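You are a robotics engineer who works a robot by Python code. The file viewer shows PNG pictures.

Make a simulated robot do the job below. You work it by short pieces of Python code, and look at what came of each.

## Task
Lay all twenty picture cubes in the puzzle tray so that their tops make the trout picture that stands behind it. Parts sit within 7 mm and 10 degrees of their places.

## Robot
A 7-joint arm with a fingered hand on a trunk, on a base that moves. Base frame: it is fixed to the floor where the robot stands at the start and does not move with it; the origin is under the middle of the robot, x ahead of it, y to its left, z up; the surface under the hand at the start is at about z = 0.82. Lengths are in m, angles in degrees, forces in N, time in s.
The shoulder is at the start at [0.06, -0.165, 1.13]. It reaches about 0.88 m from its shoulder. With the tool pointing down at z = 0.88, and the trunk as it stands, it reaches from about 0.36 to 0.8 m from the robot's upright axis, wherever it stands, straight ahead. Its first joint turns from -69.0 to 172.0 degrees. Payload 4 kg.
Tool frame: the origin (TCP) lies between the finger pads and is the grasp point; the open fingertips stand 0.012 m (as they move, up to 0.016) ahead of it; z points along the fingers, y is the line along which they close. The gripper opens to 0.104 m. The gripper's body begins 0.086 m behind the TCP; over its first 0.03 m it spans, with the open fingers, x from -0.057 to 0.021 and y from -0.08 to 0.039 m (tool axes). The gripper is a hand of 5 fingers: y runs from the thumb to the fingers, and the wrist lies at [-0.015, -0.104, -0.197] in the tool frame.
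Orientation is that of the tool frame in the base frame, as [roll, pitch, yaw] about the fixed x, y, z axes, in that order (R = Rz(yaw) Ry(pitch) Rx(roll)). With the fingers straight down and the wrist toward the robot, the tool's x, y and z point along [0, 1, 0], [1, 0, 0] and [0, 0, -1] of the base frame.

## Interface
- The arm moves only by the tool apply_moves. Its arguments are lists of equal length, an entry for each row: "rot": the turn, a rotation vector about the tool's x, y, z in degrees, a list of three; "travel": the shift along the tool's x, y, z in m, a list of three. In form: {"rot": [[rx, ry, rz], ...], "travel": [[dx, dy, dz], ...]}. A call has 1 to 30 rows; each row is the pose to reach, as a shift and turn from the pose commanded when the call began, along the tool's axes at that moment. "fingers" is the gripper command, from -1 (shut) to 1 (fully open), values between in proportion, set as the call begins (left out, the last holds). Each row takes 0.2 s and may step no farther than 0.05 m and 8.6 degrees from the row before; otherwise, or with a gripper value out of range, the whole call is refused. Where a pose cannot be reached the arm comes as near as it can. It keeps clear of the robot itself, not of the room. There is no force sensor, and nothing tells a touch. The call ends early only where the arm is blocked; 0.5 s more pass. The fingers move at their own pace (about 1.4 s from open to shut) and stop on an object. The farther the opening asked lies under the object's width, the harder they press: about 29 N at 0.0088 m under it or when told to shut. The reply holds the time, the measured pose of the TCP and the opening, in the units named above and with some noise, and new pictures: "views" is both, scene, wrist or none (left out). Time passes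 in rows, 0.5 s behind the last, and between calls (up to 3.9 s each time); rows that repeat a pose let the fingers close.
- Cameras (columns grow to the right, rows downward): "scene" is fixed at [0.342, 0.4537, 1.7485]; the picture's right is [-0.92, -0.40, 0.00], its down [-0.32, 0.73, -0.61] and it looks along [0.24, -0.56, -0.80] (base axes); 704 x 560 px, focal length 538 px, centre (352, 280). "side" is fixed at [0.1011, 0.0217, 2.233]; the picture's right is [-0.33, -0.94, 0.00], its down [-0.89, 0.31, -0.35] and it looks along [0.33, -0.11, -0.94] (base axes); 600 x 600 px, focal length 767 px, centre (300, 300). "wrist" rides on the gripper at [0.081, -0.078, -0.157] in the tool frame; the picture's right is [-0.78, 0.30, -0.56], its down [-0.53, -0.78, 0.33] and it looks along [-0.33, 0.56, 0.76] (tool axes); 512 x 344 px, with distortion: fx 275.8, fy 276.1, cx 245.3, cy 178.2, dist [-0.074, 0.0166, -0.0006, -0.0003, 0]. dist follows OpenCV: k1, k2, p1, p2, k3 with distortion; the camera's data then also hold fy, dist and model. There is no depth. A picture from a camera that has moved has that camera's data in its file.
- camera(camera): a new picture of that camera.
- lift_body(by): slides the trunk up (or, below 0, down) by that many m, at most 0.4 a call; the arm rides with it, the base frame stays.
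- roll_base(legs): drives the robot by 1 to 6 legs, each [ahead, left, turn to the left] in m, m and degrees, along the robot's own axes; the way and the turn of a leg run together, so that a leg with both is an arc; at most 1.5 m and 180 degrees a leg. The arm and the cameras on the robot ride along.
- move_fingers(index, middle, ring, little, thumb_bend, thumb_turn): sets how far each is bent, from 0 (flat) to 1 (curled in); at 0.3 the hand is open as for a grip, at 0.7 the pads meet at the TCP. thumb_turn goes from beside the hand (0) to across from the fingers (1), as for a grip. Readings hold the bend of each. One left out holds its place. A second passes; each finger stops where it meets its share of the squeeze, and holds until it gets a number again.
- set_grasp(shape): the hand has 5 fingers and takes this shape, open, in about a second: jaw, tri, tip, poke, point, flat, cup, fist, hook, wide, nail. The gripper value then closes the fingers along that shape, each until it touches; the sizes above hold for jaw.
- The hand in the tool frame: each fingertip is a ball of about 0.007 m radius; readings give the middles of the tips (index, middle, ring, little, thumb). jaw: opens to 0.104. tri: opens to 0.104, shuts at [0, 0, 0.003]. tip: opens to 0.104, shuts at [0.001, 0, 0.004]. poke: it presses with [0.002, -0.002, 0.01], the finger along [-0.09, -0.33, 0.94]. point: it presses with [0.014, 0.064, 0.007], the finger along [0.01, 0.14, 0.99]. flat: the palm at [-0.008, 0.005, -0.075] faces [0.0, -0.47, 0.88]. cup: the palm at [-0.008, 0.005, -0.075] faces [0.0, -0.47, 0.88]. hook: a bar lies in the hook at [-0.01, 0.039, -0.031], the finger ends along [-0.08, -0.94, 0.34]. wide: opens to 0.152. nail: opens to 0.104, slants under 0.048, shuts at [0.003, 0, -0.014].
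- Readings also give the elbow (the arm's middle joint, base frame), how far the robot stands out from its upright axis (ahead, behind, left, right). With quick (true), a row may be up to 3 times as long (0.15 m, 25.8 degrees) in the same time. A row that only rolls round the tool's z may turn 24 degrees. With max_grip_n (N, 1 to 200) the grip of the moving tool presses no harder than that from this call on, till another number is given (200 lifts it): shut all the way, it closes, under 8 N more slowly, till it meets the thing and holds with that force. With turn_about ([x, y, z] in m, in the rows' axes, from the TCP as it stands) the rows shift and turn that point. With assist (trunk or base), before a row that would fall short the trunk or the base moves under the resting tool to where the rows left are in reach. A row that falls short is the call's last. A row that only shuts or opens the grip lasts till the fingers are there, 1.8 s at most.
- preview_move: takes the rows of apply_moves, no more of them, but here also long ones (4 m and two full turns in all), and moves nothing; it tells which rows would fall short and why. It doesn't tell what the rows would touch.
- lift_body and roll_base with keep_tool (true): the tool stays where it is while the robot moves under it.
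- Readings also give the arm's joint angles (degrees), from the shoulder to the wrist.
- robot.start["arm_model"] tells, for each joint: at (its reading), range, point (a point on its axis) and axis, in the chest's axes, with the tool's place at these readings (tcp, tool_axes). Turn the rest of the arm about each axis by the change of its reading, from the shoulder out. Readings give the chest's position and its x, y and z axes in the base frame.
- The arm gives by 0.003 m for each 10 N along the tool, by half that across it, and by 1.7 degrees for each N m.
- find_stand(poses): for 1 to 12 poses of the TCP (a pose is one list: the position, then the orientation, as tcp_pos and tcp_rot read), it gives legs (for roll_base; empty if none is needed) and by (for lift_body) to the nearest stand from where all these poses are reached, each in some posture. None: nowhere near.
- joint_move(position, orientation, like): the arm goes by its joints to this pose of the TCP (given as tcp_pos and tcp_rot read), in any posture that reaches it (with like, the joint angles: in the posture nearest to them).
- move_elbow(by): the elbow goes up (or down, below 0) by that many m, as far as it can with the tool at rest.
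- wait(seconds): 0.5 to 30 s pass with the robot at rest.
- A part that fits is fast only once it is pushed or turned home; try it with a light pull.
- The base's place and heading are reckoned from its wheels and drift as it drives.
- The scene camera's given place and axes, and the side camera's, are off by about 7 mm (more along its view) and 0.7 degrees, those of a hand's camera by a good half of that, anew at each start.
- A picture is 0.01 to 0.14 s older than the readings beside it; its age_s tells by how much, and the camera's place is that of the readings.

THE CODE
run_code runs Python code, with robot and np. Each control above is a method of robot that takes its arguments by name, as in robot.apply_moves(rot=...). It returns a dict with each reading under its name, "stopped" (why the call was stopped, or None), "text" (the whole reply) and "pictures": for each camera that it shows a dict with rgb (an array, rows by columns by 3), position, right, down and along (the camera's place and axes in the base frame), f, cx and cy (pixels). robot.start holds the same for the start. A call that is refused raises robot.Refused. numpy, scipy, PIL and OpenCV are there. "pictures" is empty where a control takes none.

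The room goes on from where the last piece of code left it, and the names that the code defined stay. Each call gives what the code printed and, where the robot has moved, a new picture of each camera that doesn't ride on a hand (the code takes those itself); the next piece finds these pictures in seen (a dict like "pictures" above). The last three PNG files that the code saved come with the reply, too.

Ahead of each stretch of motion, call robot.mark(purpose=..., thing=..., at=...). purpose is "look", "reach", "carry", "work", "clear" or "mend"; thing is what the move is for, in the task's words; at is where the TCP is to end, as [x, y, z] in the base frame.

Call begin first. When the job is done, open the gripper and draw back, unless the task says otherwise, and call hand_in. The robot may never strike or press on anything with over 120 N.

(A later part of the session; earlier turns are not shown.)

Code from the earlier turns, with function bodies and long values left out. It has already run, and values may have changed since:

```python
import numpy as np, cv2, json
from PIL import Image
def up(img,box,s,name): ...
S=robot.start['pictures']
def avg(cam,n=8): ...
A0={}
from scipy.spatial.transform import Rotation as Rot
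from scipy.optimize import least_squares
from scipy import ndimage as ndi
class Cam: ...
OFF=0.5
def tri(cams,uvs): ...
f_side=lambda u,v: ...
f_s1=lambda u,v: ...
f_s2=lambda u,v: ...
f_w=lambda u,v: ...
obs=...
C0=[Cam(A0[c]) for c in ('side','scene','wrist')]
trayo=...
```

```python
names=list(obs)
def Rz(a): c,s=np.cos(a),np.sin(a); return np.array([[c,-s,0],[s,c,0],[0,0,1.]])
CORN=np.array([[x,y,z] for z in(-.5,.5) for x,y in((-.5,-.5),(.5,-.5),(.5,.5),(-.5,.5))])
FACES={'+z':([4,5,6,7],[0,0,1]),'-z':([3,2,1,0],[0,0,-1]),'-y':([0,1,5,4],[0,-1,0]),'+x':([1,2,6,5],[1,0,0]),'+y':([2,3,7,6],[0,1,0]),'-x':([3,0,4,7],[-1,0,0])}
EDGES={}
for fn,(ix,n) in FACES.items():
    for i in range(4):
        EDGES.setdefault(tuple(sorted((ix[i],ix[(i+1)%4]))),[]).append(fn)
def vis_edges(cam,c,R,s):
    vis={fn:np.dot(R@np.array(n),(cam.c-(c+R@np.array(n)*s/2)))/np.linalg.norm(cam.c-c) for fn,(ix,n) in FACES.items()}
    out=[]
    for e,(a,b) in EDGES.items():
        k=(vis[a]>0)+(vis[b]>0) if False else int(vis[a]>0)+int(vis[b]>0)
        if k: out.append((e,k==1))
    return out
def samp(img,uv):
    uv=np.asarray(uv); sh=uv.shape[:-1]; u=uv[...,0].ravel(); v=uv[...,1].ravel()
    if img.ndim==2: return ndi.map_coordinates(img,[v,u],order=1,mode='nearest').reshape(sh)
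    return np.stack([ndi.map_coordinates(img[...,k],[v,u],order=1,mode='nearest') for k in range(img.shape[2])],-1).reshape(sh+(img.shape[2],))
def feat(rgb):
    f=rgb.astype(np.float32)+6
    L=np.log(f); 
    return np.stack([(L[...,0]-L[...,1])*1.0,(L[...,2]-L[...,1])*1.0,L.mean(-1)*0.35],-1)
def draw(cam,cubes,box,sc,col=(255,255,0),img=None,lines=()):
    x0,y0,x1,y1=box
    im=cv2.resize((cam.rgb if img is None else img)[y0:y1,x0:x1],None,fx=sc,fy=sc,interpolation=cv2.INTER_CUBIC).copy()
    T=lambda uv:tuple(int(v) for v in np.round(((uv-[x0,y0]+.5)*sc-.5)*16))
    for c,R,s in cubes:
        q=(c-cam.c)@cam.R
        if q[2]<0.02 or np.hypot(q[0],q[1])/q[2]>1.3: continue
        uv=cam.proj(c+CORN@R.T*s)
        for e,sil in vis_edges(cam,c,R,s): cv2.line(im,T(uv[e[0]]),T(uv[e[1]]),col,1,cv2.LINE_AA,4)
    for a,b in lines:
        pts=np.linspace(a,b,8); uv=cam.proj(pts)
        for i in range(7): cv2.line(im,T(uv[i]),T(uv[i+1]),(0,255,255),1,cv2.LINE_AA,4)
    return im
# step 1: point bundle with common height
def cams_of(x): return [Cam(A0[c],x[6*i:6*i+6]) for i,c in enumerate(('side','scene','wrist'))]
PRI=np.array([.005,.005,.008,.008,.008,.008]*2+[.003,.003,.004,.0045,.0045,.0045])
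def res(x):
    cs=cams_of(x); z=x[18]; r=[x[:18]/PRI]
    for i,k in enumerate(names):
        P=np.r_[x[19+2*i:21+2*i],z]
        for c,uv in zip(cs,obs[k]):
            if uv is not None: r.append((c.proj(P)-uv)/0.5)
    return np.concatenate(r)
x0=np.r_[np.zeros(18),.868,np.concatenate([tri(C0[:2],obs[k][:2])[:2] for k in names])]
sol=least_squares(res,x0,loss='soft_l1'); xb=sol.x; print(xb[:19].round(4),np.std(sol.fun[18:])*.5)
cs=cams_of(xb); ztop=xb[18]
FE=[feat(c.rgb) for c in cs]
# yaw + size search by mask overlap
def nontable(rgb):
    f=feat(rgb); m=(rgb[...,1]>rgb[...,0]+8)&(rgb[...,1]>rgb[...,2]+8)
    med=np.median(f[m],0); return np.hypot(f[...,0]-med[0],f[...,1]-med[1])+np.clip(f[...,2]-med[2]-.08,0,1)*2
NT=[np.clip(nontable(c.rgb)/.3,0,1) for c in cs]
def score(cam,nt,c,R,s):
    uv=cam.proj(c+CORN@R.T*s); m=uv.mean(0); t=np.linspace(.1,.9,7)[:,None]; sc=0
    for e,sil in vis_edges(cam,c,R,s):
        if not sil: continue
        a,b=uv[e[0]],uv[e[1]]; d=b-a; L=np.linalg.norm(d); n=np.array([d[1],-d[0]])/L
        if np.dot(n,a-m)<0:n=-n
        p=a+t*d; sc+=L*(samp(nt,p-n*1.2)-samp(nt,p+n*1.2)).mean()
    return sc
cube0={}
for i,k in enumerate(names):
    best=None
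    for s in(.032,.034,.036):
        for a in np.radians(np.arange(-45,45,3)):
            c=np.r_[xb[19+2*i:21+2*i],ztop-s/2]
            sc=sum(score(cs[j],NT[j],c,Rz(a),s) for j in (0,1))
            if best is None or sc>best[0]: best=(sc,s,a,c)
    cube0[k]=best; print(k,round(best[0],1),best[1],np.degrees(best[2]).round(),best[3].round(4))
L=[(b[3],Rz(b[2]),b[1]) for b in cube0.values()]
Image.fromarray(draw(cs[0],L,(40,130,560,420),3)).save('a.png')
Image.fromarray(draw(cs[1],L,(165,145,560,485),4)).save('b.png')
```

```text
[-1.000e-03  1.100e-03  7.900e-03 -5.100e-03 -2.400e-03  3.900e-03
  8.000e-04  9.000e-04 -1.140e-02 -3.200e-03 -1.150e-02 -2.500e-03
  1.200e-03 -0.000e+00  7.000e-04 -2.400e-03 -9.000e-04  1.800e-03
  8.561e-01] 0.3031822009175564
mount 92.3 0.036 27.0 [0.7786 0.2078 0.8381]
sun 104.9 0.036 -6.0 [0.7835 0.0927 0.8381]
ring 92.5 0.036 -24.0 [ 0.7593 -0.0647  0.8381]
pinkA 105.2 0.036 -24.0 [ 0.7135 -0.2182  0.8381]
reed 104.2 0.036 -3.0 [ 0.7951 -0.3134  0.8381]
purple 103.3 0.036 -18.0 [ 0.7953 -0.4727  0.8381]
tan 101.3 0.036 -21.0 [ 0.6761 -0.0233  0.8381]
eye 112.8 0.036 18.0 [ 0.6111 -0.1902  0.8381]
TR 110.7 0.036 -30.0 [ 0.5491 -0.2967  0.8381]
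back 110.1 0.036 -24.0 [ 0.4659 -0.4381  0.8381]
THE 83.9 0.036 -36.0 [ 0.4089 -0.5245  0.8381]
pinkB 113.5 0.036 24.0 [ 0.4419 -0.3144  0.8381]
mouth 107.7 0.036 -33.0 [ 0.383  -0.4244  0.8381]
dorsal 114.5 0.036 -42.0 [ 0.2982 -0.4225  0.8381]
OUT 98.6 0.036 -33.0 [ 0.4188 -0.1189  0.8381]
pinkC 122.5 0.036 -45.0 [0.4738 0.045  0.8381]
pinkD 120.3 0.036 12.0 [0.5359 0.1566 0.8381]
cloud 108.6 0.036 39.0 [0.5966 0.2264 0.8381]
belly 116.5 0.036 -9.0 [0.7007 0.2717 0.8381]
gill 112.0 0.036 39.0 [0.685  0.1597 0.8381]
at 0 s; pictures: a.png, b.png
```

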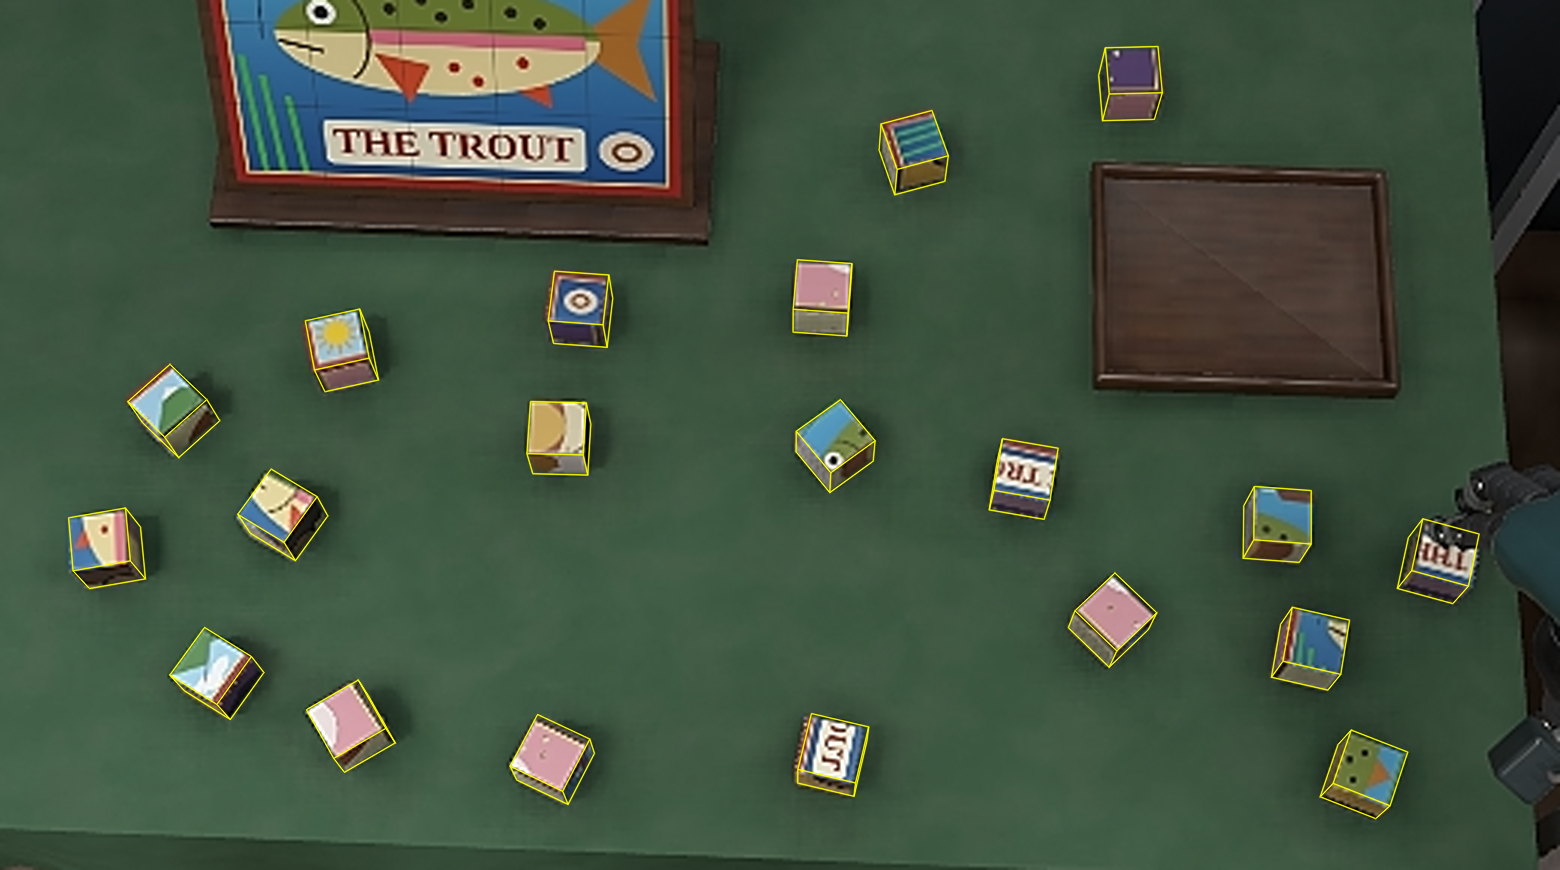

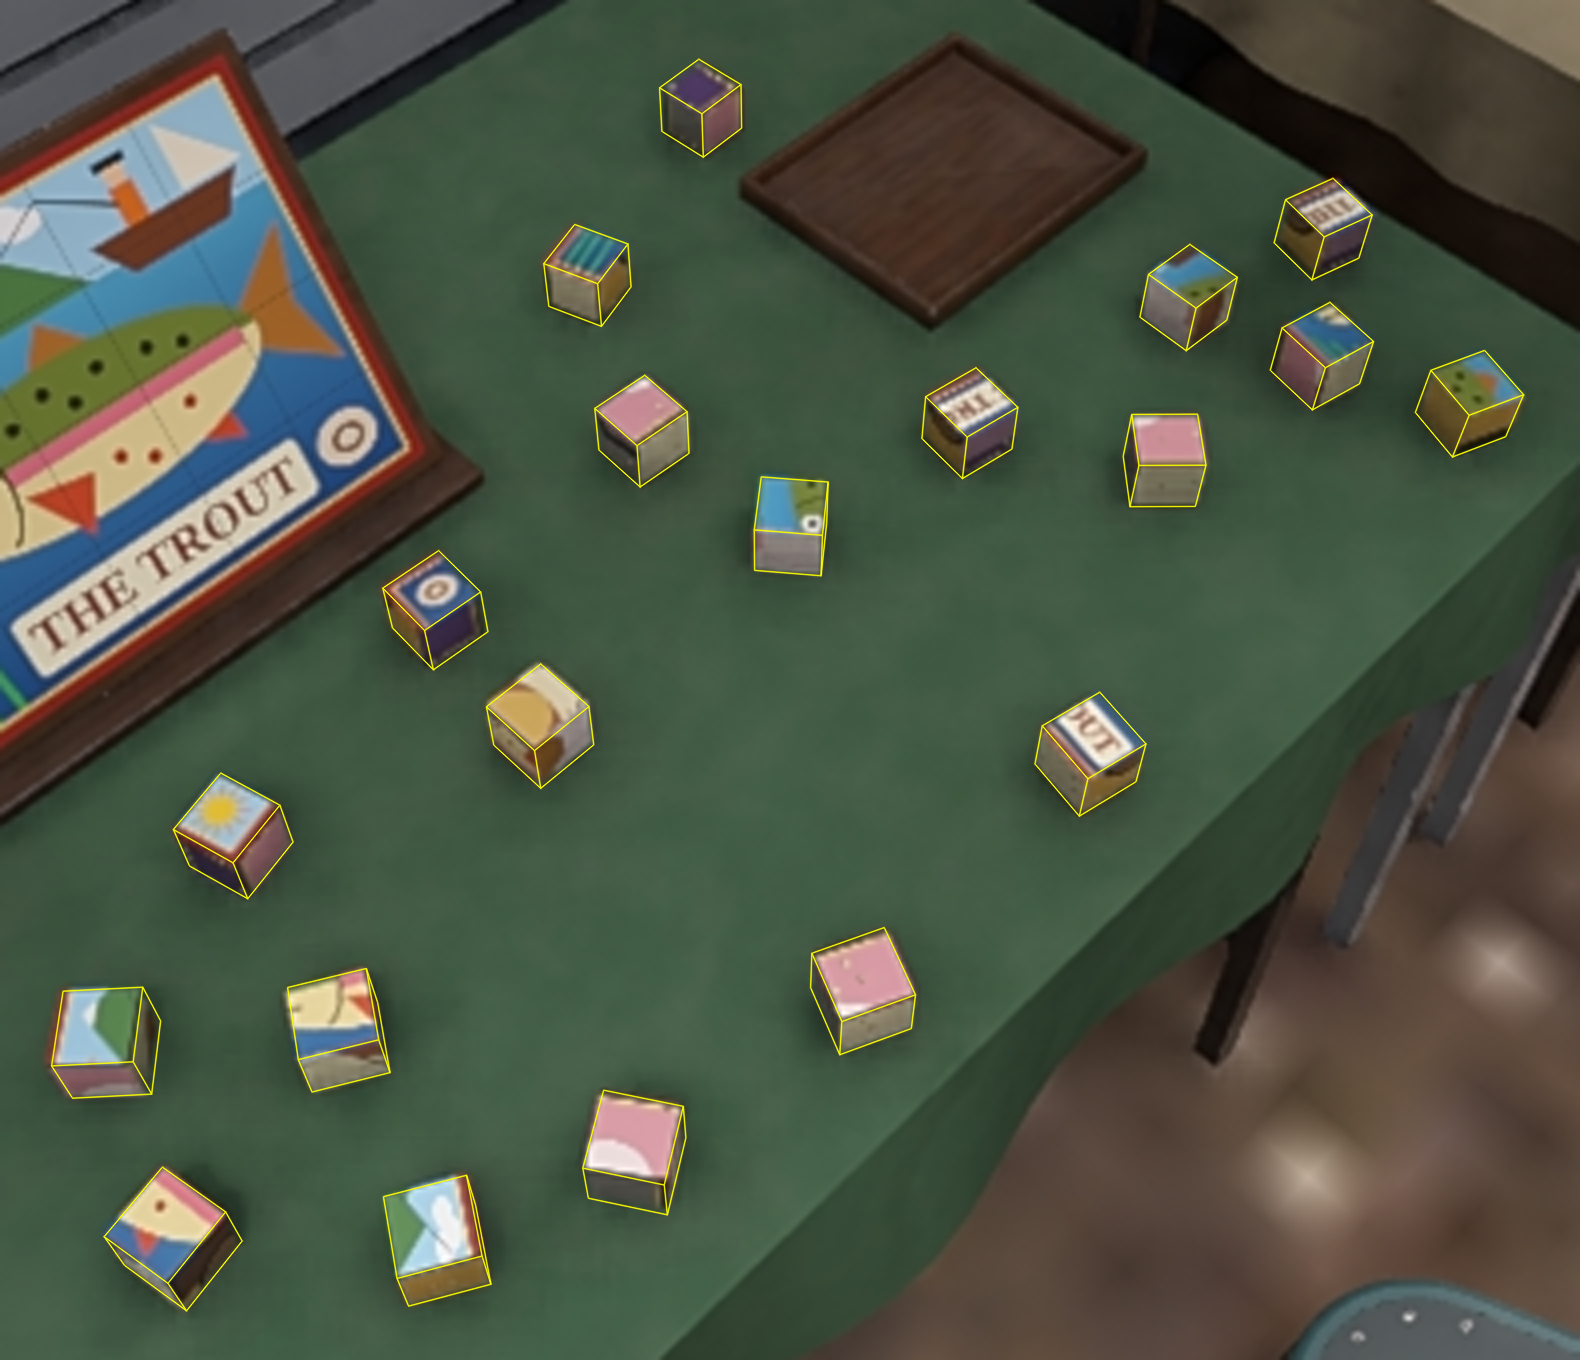

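```python
def lin(rgb): return (rgb.astype(np.float32)/255)**1.0
def edge_meas(cam,img,P0,P1,rng=2.0,n=None,trim=.15,inward=None):
    """returns list of (t, uv, normal, weight) measured for 3D segment"""
    a,b=cam.proj(P0),cam.proj(P1); L=np.linalg.norm(b-a)
    if L<5: return []
    if n is None: n=int(np.clip(L/5,2,8))
    out=[]; H,W=img.shape[:2]
    ts=np.linspace(trim,1-trim,n+1)
    for t0,t1 in zip(ts[:-1],ts[1:]):
        tt=np.linspace(t0,t1,5); pts=cam.proj(P0+tt[:,None]*(P1-P0)); d=pts[-1]-pts[0]; d/=np.linalg.norm(d); nn=np.array([d[1],-d[0]])
        if pts.min()<4 or pts[:,0].max()>W-5 or pts[:,1].max()>H-5: continue
        ss=np.arange(-rng-1,rng+1.01,.25)
        pr=samp(img,pts[:,None,:]+ss[None,:,None]*nn).mean(0)
        g=np.linalg.norm(pr[4:]-pr[:-4],axis=-1); sg=ss[2:-2]
        g=ndi.gaussian_filter1d(g,1.2)
        w=g*np.exp(-.5*(sg/(rng*1.0))**2)
        loc=[i for i in range(1,len(g)-1) if g[i]>=g[i-1] and g[i]>=g[i+1]]
        if not loc: continue
        i=max(loc,key=lambda i:w[i])
        if g[i]<0.03: continue
        den=g[i-1]-2*g[i]+g[i+1]; off=sg[i]+(.25*.5*(g[i-1]-g[i+1])/den if den<0 else 0)
        out.append(((t0+t1)/2,pts[2]+off*nn,nn,min(1,g[i]/.12)))
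    return out
def cube_meas(cam,img,c,R,s,rng=2.0,silonly=False):
    M=[]; P=c+CORN@R.T*s
    for e,sil in vis_edges(cam,c,R,s):
        if silonly and not sil: continue
        for t,uv,nn,w in edge_meas(cam,img,P[e[0]],P[e[1]],rng):
            M.append(np.r_[CORN[e[0]]+t*(CORN[e[1]]-CORN[e[0]]),uv,nn,w*(1 if sil else .5)])
    return np.array(M).reshape(-1,8)
IM=[lin(c.rgb) for c in cs]
x=np.r_[xb[:18],.820,.0355,np.concatenate([np.r_[cube0[k][3][:2],cube0[k][2]] for k in names])]
wvis=[k for k in names if obs[k][2] is not None]
for it in range(4):
    cs=cams_of(x); MM=[]
    for i,k in enumerate(names):
        q=x[20+3*i:23+3*i]; c=np.r_[q[:2],x[18]+x[19]/2]
        for j in range(3):
            if j==2 and k not in wvis: continue
            if j==0 and k=='THE': continue
            M=cube_meas(cs[j],IM[j],c,Rz(q[2]),x[19],rng=2.0 if it<2 else 1.5)
            if len(M): MM.append((i,j,M))
    def res(x):
        cs=cams_of(x); r=[x[:18]/PRI,[(x[18]-.82)/.01]]
        for i,j,M in MM:
            q=x[20+3*i:23+3*i]; P=np.r_[q[:2],x[18]+x[19]/2]+M[:,:3]@Rz(q[2]).T*x[19]
            r.append(((cs[j].proj(P)-M[:,3:5])*M[:,5:7]).sum(1)*M[:,7]/.4)
        return np.concatenate(r)
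    sol=least_squares(res,x,loss='soft_l1',x_scale='jac'); x=sol.x
    print(x[:20].round(4),np.median(np.abs(sol.fun[19:]))*.4)
xb2=x.copy(); cs=cams_of(x); SZ=x[19]; Z0=x[18]
cov=np.linalg.inv(sol.jac.T@sol.jac); print(np.sqrt(np.diag(cov))[:26].round(4))
CU={k:x[20+3*i:23+3*i].copy() for i,k in enumerate(names)}
for k in names: print(k,CU[k][:2].round(4),np.degrees(CU[k][2]).round(1))
def rect(cam,O,U,V,n=(120,120),img=None):
    u=(np.arange(n[0])+.5)/n[0]; v=(np.arange(n[1])+.5)/n[1]
    P=O+u[None,:,None]*U+v[:,None,None]*V; uv=cam.proj(P).astype(np.float32)
    return cv2.remap(cam.rgb if img is None else img,uv[...,0],uv[...,1],cv2.INTER_CUBIC)
def faces_img(cams,c,R,s,n=130,gain=1.5):
    rows=[]
    for cam in cams:
        row=[]
        for fn in('+z','+x','+y','-x','-y'):
            nv=R@np.array(FACES[fn][1],float); cosv=np.dot(nv,cam.c-(c+nv*s/2))/np.linalg.norm(cam.c-c)
            if cosv<.04: row.append(np.zeros((n,n,3),np.uint8)); continue
            if fn=='+z': U=-R[:,1]; V=-R[:,0]
            else: V=-R[:,2]; U=np.cross(nv,V)
            im=rect(cam,c+nv*s/2-U*s/2-V*s/2,U*s,V*s,(n,n))
            if fn!='+z': im=np.clip(im*gain,0,255).astype(np.uint8)
            im=im.copy(); cv2.putText(im,fn,(2,12),0,.45,(255,0,255),1); row.append(im)
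        rows.append(np.hstack([np.pad(r,((2,2),(2,2),(0,0))) for r in row]))
    return np.vstack(rows)
odd=['pinkA','pinkB','pinkC','pinkD','purple','tan']
ims=[]
for k in odd:
    im=faces_img(cs,np.r_[CU[k][:2],Z0+SZ/2],Rz(CU[k][2]),SZ); cv2.putText(im,k,(140,30),0,.7,(255,255,255),2); ims.append(np.pad(im,((6,6),(6,6),(0,0)),constant_values=128))
Image.fromarray(np.vstack([np.hstack(ims[i:i+2]) for i in(0,2,4)])).save('a.png')
up(A0['side']['rgb'],(395,175,520,270),12,'b.png')
up(A0['scene']['rgb'],(340,145,460,235),12,'c.png')
```

```text
[-5.200e-03 -3.000e-04  9.300e-03 -5.000e-03  3.200e-03  8.000e-04
  3.400e-03  9.500e-03 -5.000e-03  6.500e-03 -1.230e-02 -3.600e-03
  4.700e-03  2.000e-04  6.000e-04 -7.400e-03 -9.000e-04  3.000e-03
  8.221e-01  3.440e-02] 0.2648562644445492
[-4.800e-03 -1.100e-03  1.010e-02 -6.200e-03  1.800e-03  1.100e-03
  3.100e-03  9.900e-03 -5.400e-03  6.000e-03 -1.220e-02 -3.800e-03
  3.400e-03  5.000e-04  5.000e-04 -4.900e-03 -2.300e-03  4.400e-03
  8.234e-01  3.420e-02] 0.2815894595651557
[-5.700e-03 -1.200e-03  1.040e-02 -6.100e-03  2.600e-03  1.000e-03
  3.200e-03  1.010e-02 -5.100e-03  6.300e-03 -1.220e-02 -4.000e-03
  3.700e-03  5.000e-04  5.000e-04 -5.000e-03 -2.400e-03  4.300e-03
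  8.234e-01  3.430e-02] 0.2574706292471282
[-5.100e-03 -1.500e-03  1.090e-02 -6.800e-03  1.900e-03  1.100e-03
  2.800e-03  1.010e-02 -5.000e-03  5.800e-03 -1.150e-02 -4.500e-03
  3.300e-03  6.000e-04  3.000e-04 -4.900e-03 -3.400e-03  4.700e-03
  8.235e-01  3.430e-02] 0.2506252249759543
[0.0052 0.004  0.0087 0.003  0.0033 0.0043 0.0043 0.0053 0.0072 0.002
 0.0032 0.0037 0.0043 0.0029 0.0036 0.0035 0.0035 0.0039 0.0057 0.0003
 0.0057 0.0061 0.0248 0.0057 0.0055 0.0249]
mount [0.7749 0.206 ] 23.2
sun [0.7793 0.0911] -0.8
ring [ 0.7557 -0.0642] -28.2
pinkA [ 0.7111 -0.2194] -22.0
reed [ 0.7932 -0.315 ] -2.7
purple [ 0.7933 -0.4724] -16.8
tan [ 0.6742 -0.0253] -18.4
eye [ 0.6099 -0.1915] 18.5
TR [ 0.5467 -0.2969] -32.4
back [ 0.4648 -0.4396] -27.1
THE [ 0.4067 -0.5262] -36.2
pinkB [ 0.441  -0.3145] 25.5
mouth [ 0.382  -0.4258] -33.2
dorsal [ 0.2981 -0.4232] -41.2
OUT [ 0.418  -0.1195] -31.5
pinkC [0.4715 0.0439] -46.9
pinkD [0.5341 0.1554] 14.5
cloud [0.5943 0.2236] 40.5
belly [0.697  0.2692] -11.9
gill [0.6814 0.1588] 41.8
at 0 s; pictures: a.png, b.png, c.png
```

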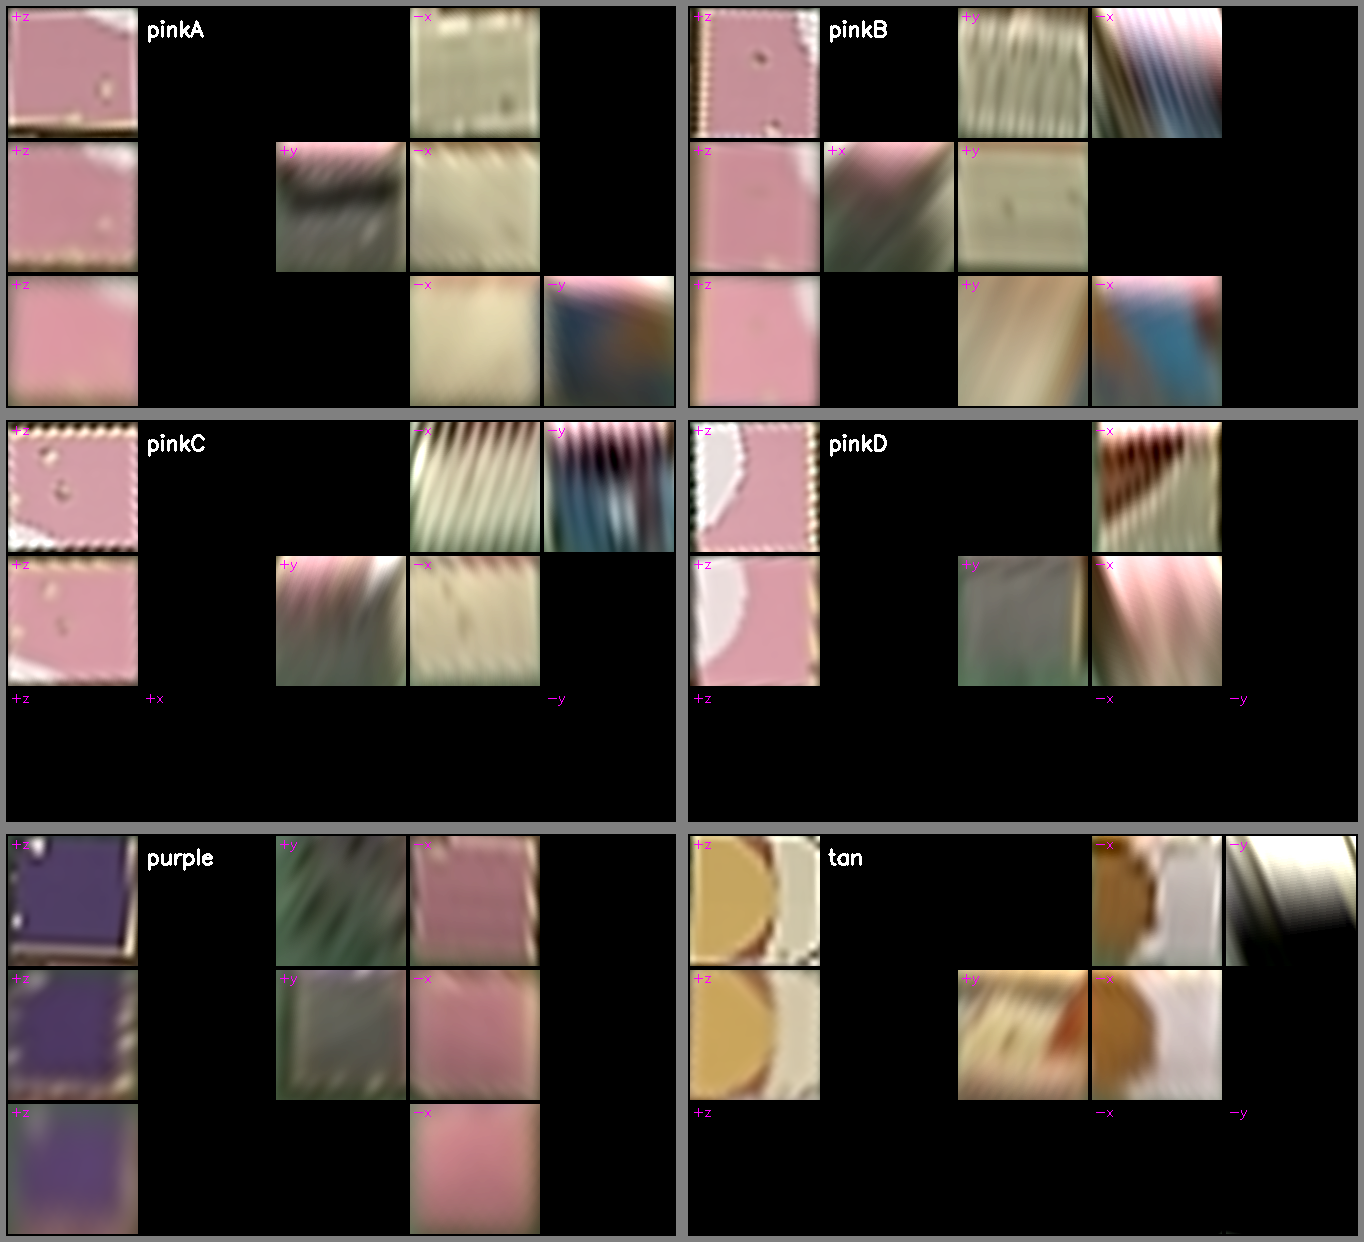

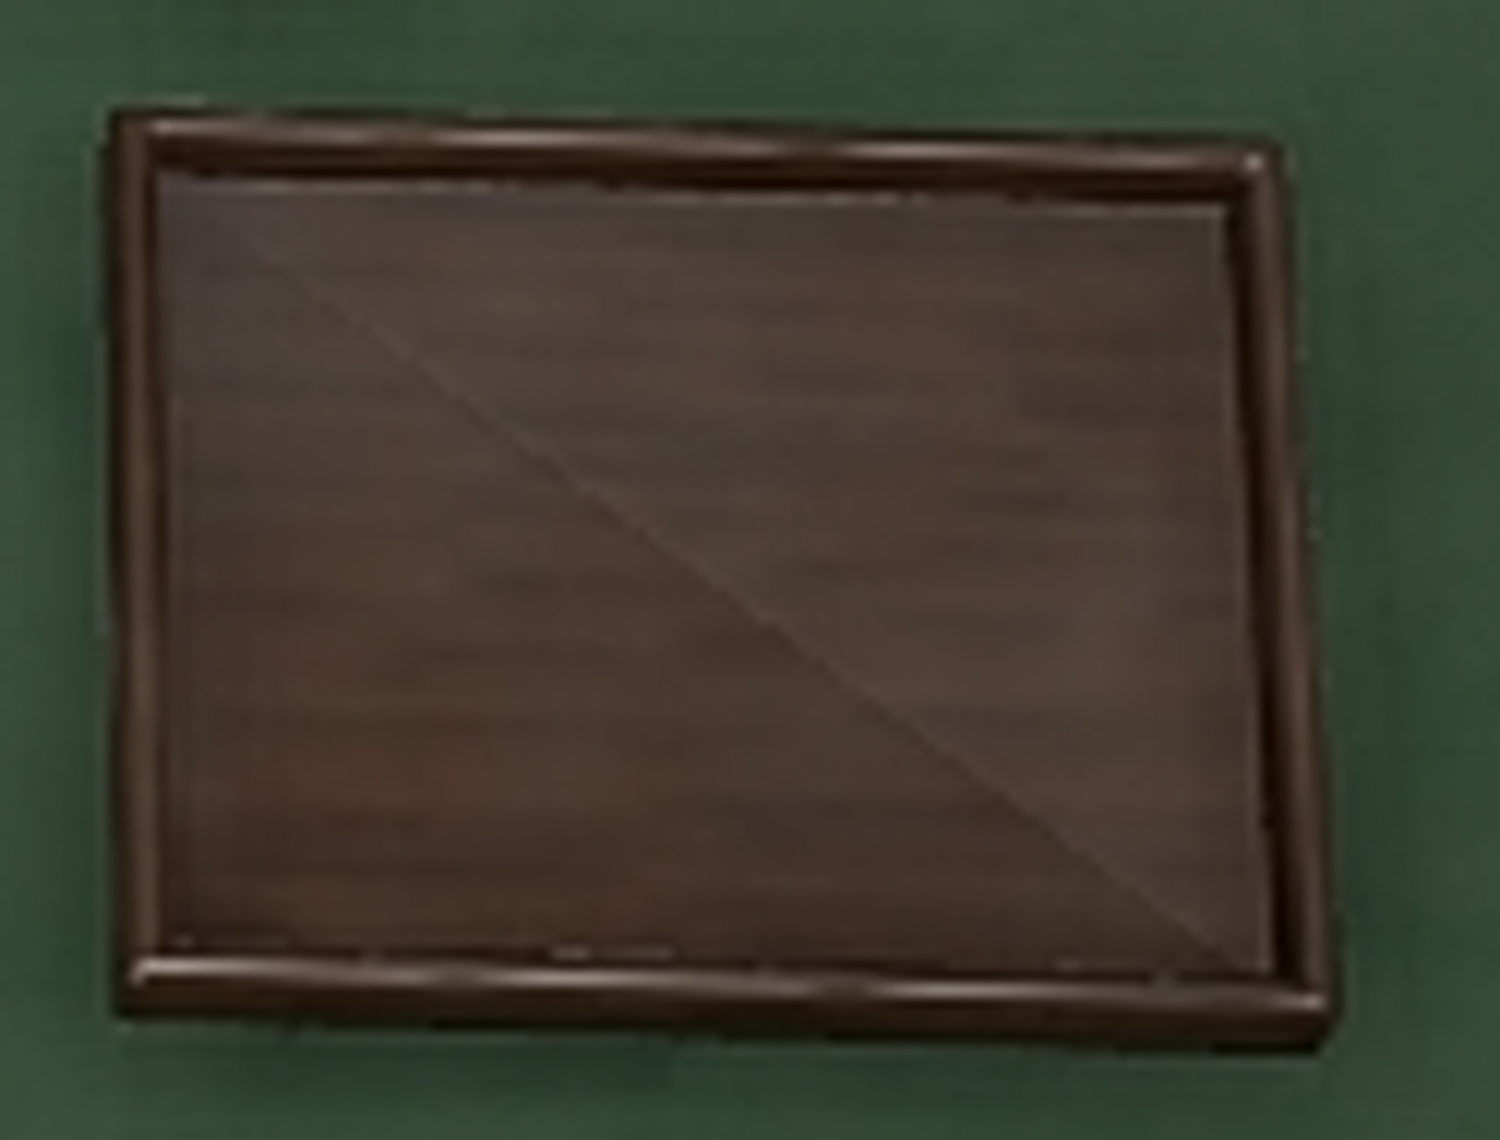

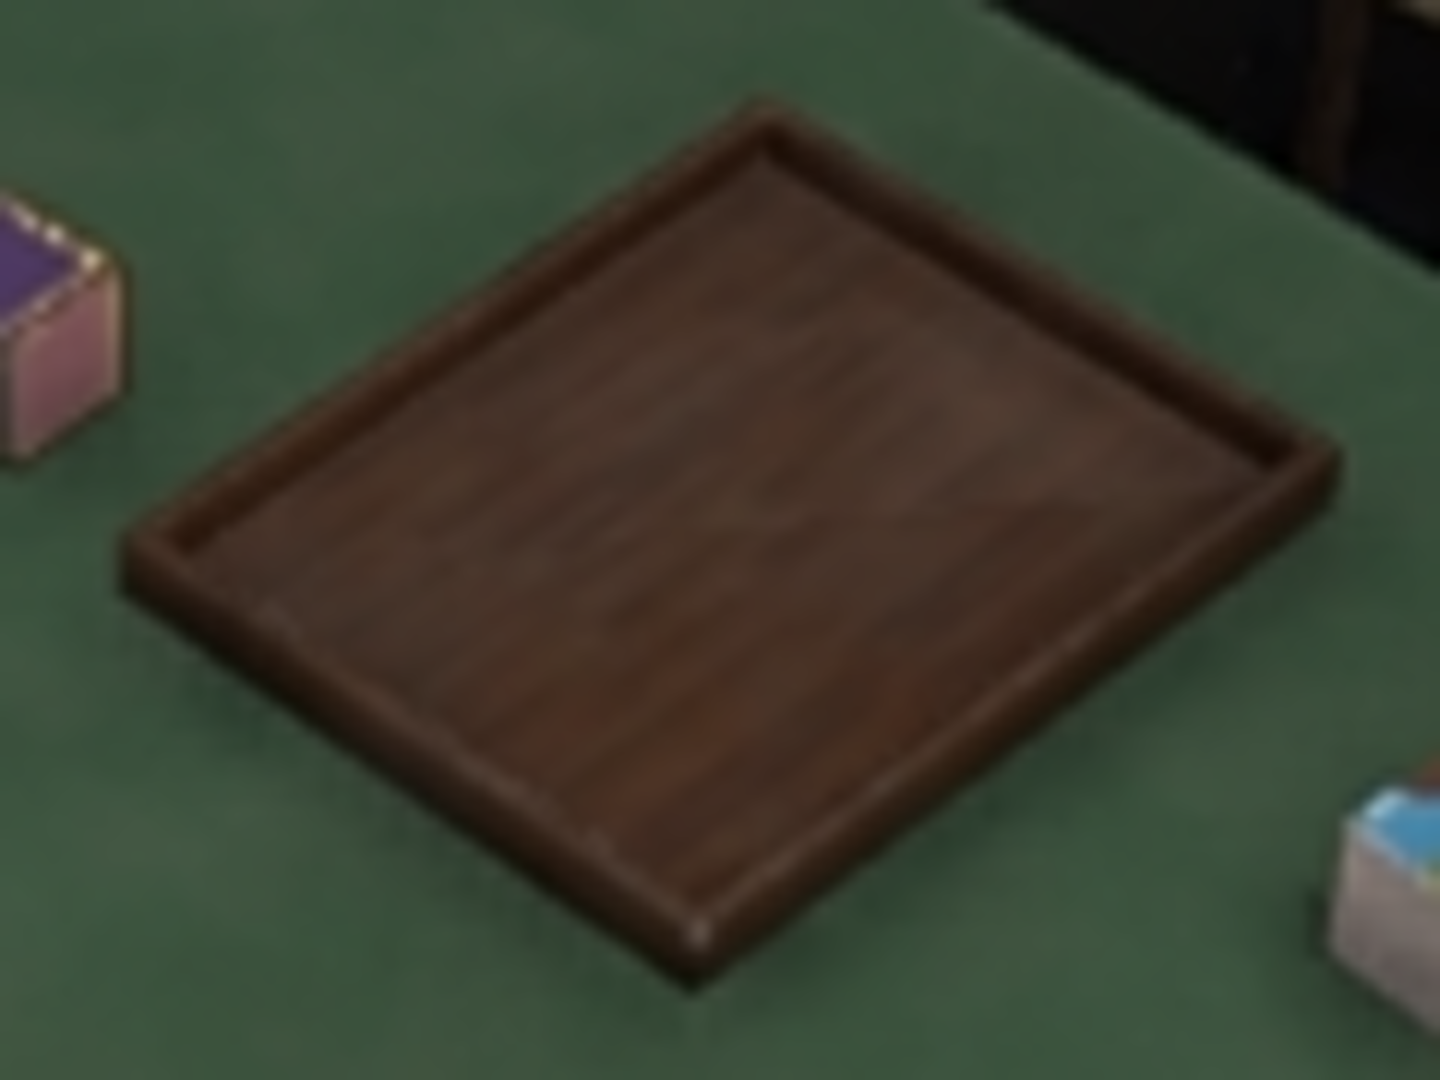

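```python
cs=cams_of(xb)
fb=lambda u,v:np.array([u/12+395-.5,v/12+175-.5]); fc=lambda u,v:np.array([u/12+340-.5,v/12+145-.5])
print('floor corner far right',tri(cs[:2],[fb(1225,207),fc(765,155)]))
print('outer top FL',tri(cs[:2],[fb(112,108),fc(122,540)]),'FR',tri(cs[:2],[fb(1280,140),fc(765,92)]),'NR',tri(cs[:2],[fb(1337,1003),fc(1342,447)]),'NL',tri(cs[:2],[fb(118,972),fc(697,940)]))
print('outer bottom NL',tri(cs[:2],[fb(118,1018),fc(693,995)]),'NR',tri(cs[:2],[fb(1322,1055),fc(1335,497)]))
for z in(.824,):
    P=[cs[0].onz(fb(*p),z) for p in((155,175),(1225,207),(1275,970))]; print(P,np.linalg.norm(P[1]-P[0]),np.degrees(np.arctan2(*(P[0]-P[1])[1::-1])))
print('table corners',[cs[0].onz(np.array(p,float),.82).round(3) for p in((0,83),(528,101),(552,424),(0,404))])
print('scene table',[cs[1].onz(np.array(p,float),.82).round(3) for p in((365,111),(578,239),(253,559))])
up(A0['scene']['rgb'],(330,0,704,560),2.5,'a.png')
up(A0['side']['rgb'],(200,330,600,600),3.5,'b.png')
up(A0['side']['rgb'],(400,0,600,330),3.5,'c.png')
```

```text
floor corner far right [ 0.67212412 -0.60122006  0.82598385]
outer top FL [ 0.74809654 -0.42672723  0.83504551] FR [ 0.67696971 -0.61162012  0.8341145 ] NR [ 0.52778728 -0.55334941  0.83497685] NL [ 0.59866434 -0.36643298  0.83849182]
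outer bottom NL [ 0.59846538 -0.36866344  0.8200039 ] NR [ 0.52605131 -0.55354455  0.82035944]
[array([ 0.73983324, -0.43250693,  0.824     ]), array([ 0.67299765, -0.6021187 ,  0.824     ]), array([ 0.54093114, -0.55098884,  0.824     ])] 0.18230509467193168 68.4930597247366
table corners [array([1.279, 0.303, 0.82 ]), array([ 0.852, -0.759,  0.82 ]), array([ 0.203, -0.5  ,  0.82 ]), array([0.579, 0.45 , 0.82 ])]
scene table [array([ 0.846, -0.753,  0.82 ]), array([ 0.204, -0.502,  0.82 ]), array([0.551, 0.38 , 0.82 ])]
at 0 s; pictures: a.png, b.png, c.png
```

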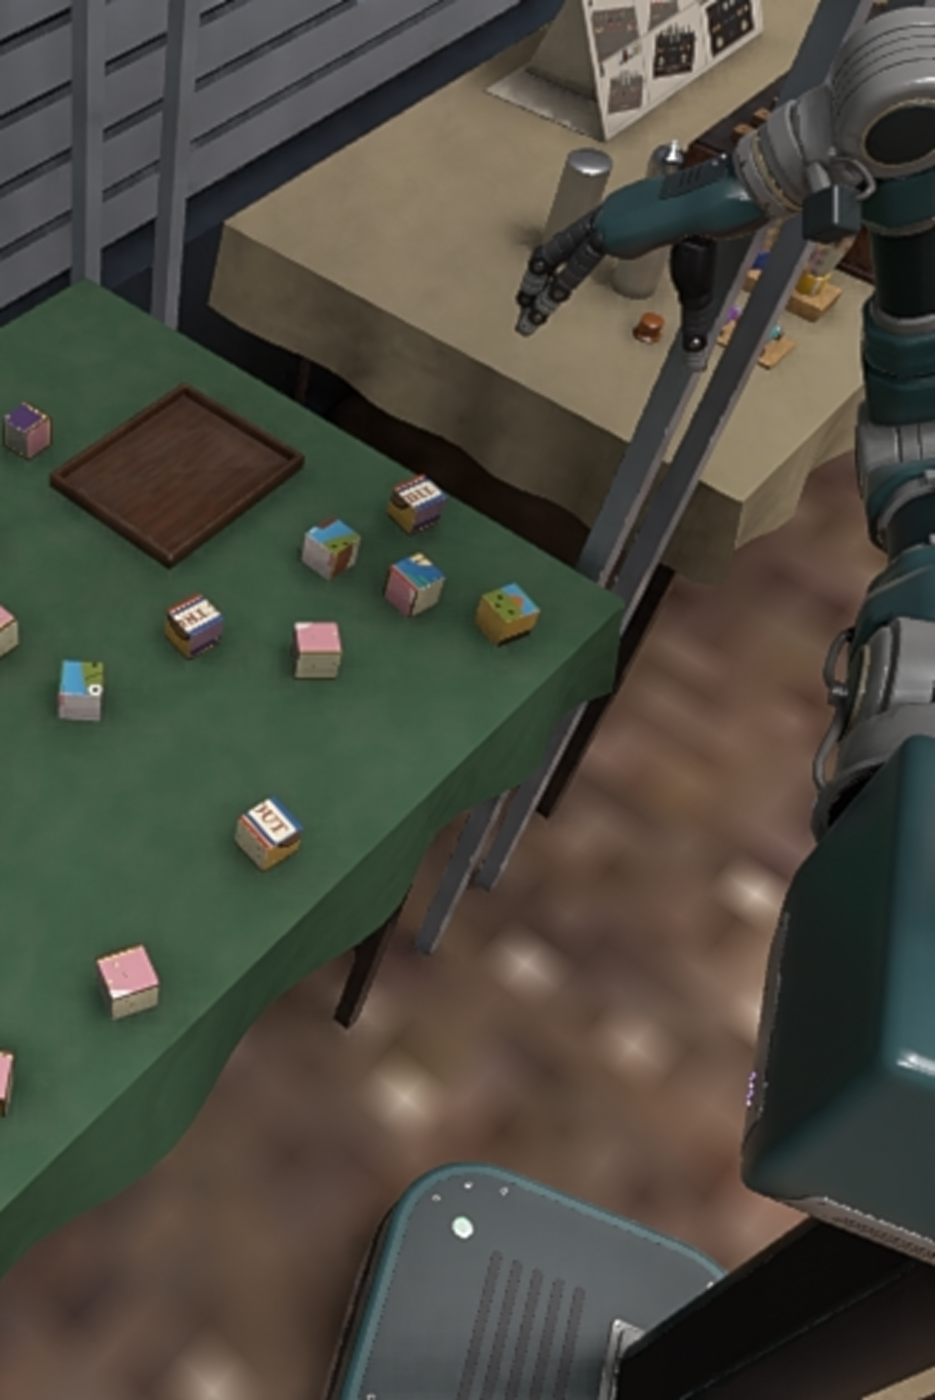

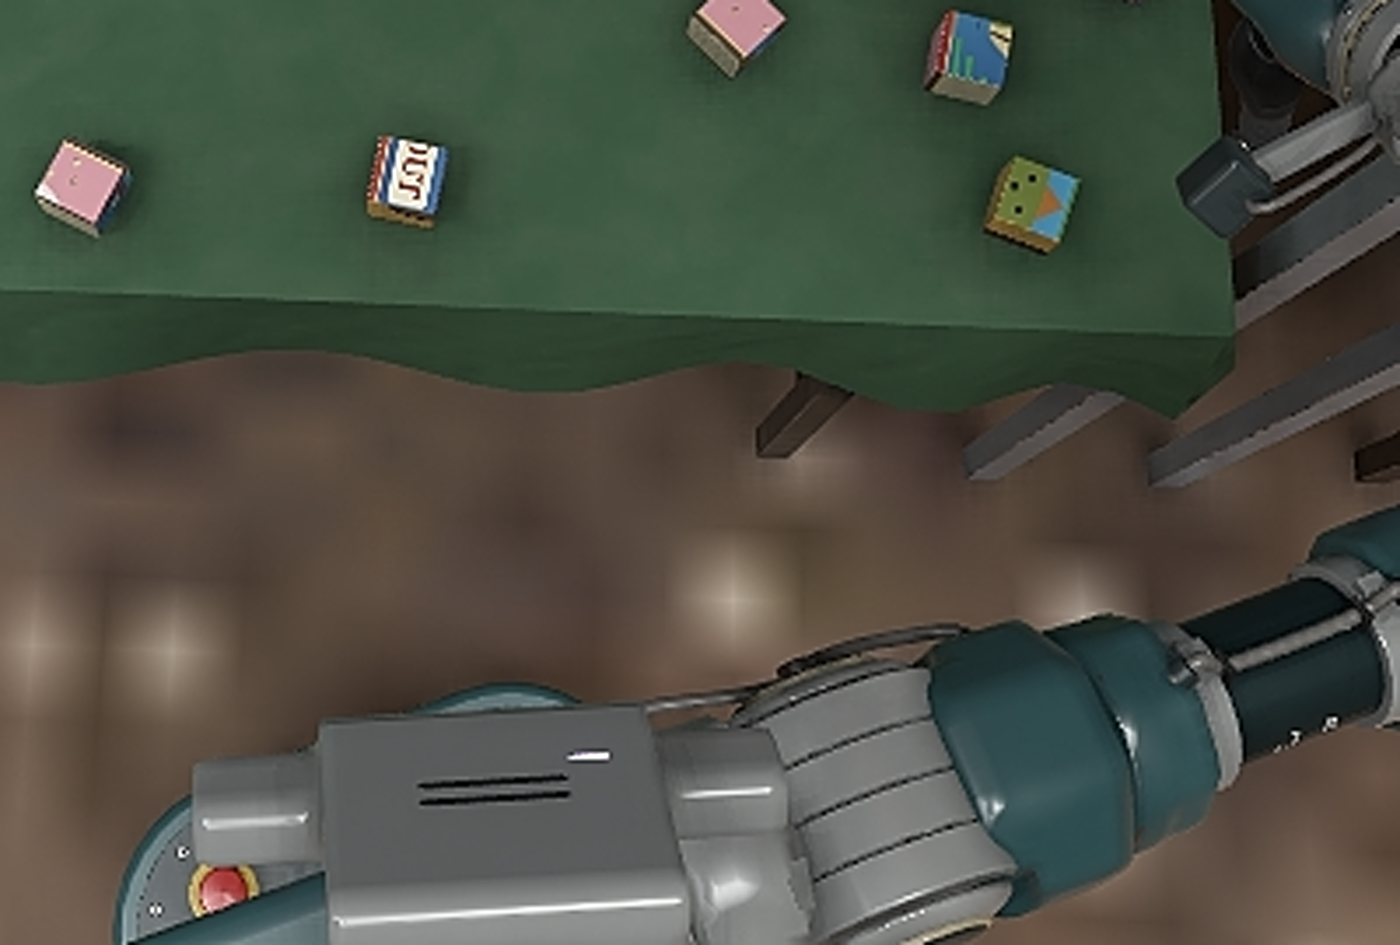

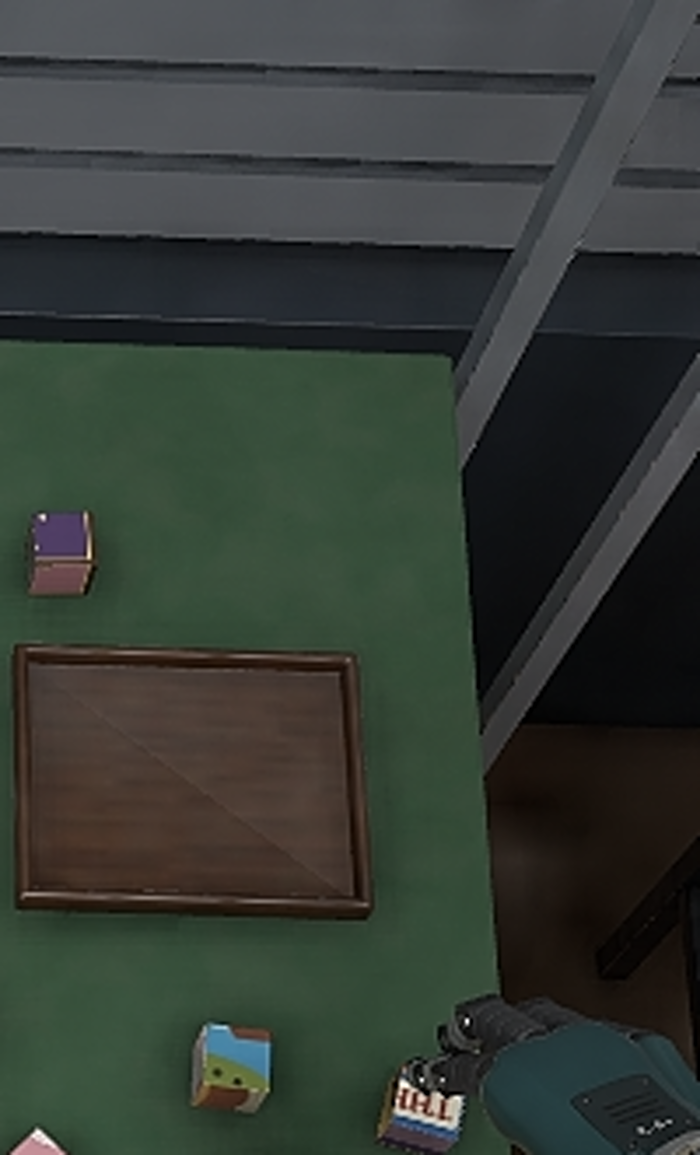

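```python
TY=np.radians(-21.5)
def toT(P): P=np.asarray(P,float); return P@Rz(TY) if P.shape[-1]==3 else P@Rz(TY)[:2,:2]
def frT(P): P=np.asarray(P,float); return P@Rz(TY).T if P.shape[-1]==3 else P@Rz(TY)[:2,:2].T
g=lambda u,v:np.array([200+u/3.5,330+v/3.5]); h=lambda u,v:np.array([330+u/2.5,v/2.5])
for nm,a,b in(('pole1',g(985,468),h(426,947)),('pole2',g(1165,475),h(486,885)),('leg',g(772,447),h(346,1021))):
    print(nm,tri(cs[:2],[a,b]).round(3),cs[0].onz(a,0).round(3),toT(cs[0].onz(a,0)).round(3))
print('left leg',toT(cs[0].onz(np.array([18.,440]),0)))
print('table',toT(np.array([[.203,-.5,.82],[.579,.45,.82],[.852,-.759,.82]])).round(3))
print('stand base',[toT(cs[0].onz(np.array(p,float),.82)).round(3) for p in((110,206),(276,211))])
print('picture top',[toT(tri(cs[:2],[np.array(a,float),np.array(b,float)])).round(3) for a,b in(((96.5,71),(73,233.5)),((270,77),(221,152)))])
print('picture bottom',[toT(tri(cs[:2],[np.array(a,float),np.array(b,float)])).round(3) for a,b in(((119,191),(153,339.5)),((266.5,196),(271,258.5)))])
for k in names: print(k,toT(CU[k][:2]).round(3),(np.degrees(CU[k][2]-TY)).round(0))
AM=robot.start['arm_model']
AT=np.radians(AM['at']); RNG=np.radians(AM['range']); PT=np.array(AM['point']); AX=np.array(AM['axis']); AX/=np.linalg.norm(AX,axis=1)[:,None]
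T0p=np.array(AM['tcp']); U,_,V=np.linalg.svd(np.array(AM['tool_axes']).T); T0R=U@V
def rv(ax,a):
    x,y,z=ax; c,s=np.cos(a),np.sin(a); C=1-c
    return np.array([[c+x*x*C,x*y*C-z*s,x*z*C+y*s],[y*x*C+z*s,c+y*y*C,y*z*C-x*s],[z*x*C-y*s,z*y*C+x*s,c+z*z*C]])
def fk(q):
    R=np.eye(3); t=np.zeros(3); pts=[]; axs=[]
    for i in range(7):
        p=R@PT[i]+t; a=R@AX[i]; pts.append(p); axs.append(a)
        Ri=rv(a,q[i]-AT[i]); R=Ri@R; t=Ri@(t-p)+p
    return R@T0p+t,R@T0R,np.array(pts),np.array(axs)
print(fk(AT)[2], T0R)
print(np.linalg.norm(PT[3]-PT[1]),np.linalg.norm(PT[5]-PT[3]),T0R.T@(PT[5]-T0p),T0R.T@AX[6])
print(fk(np.zeros(7))[2].round(3),fk(np.zeros(7))[3].round(2))
```

```text
pole1 [ 0.224 -0.569 -0.019] [ 0.225 -0.565  0.   ] [ 0.416 -0.443  0.   ]
pole2 [ 0.169 -0.707 -0.021] [ 0.171 -0.701  0.   ] [ 0.416 -0.59   0.   ]
leg [ 0.297 -0.409 -0.012] [ 0.299 -0.407  0.   ] [ 0.427 -0.269  0.   ]
left leg [0.43745471 0.89525851 0.        ]
table [[ 0.372 -0.391  0.82 ]
 [ 0.374  0.631  0.82 ]
 [ 1.071 -0.394  0.82 ]]
stand base [array([0.79 , 0.476, 0.82 ]), array([0.79 , 0.136, 0.82 ])]
picture top [array([0.941, 0.461, 1.061]), array([0.941, 0.146, 1.056])]
picture bottom [array([0.812, 0.454, 0.846]), array([0.814, 0.156, 0.839])]
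mount [0.645 0.476] 45.0
sun [0.692 0.37 ] 21.0
ring [0.727 0.217] -7.0
pinkA [0.742 0.057] -0.0
reed [ 0.854 -0.002] 19.0
purple [ 0.911 -0.149] 5.0
tan [0.637 0.224] 3.0
eye [0.638 0.045] 40.0
TR [ 0.617 -0.076] -11.0
back [ 0.594 -0.239] -6.0
THE [ 0.571 -0.341] -15.0
pinkB [ 0.526 -0.131] 47.0
mouth [ 0.511 -0.256] -12.0
dorsal [ 0.432 -0.285] -20.0
OUT [0.433 0.042] -10.0
pinkC [0.423 0.214] -25.0
pinkD [0.44 0.34] 36.0
cloud [0.471 0.426] 62.0
belly [0.55  0.506] 10.0
gill [0.576 0.398] 63.0
[[ 5.930e-02 -9.040e-02  3.000e-04]
 [ 5.930e-02 -1.604e-01  6.000e-04]
 [ 5.470e-02 -2.590e-01 -2.500e-02]
 [ 5.370e-02 -4.940e-01 -6.800e-02]
 [ 1.024e-01 -4.863e-01  2.400e-02]
 [ 1.976e-01 -4.292e-01  2.111e-01]
 [ 2.308e-01 -4.295e-01  1.672e-01]] [[ 1.72493808e-06  9.99999875e-01  4.99988035e-04]
 [ 9.99976196e-01  1.72493808e-06 -6.89983489e-03]
 [-6.89983489e-03  4.99988035e-04 -9.99976071e-01]]
0.3406263055020854 0.32062916274100833 [-0.01496119 -0.10450136 -0.19725374] [9.30806791e-06 6.01813419e-01 7.98636719e-01]
[[ 0.059 -0.09   0.   ]
 [ 0.059 -0.16   0.001]
 [ 0.059 -0.161 -0.101]
 [ 0.079 -0.162 -0.339]
 [ 0.059 -0.162 -0.442]
 [ 0.06  -0.163 -0.659]
 [ 0.06  -0.163 -0.714]] [[ 0. -1.  0.]
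 [-1. -0. -0.]
 [ 0. -0. -1.]
 [-0. -1.  0.]
 [ 0. -0. -1.]
 [-0. -1.  0.]
 [ 0. -0. -1.]]
at 0 s; pictures: none, as the robot has not moved
```

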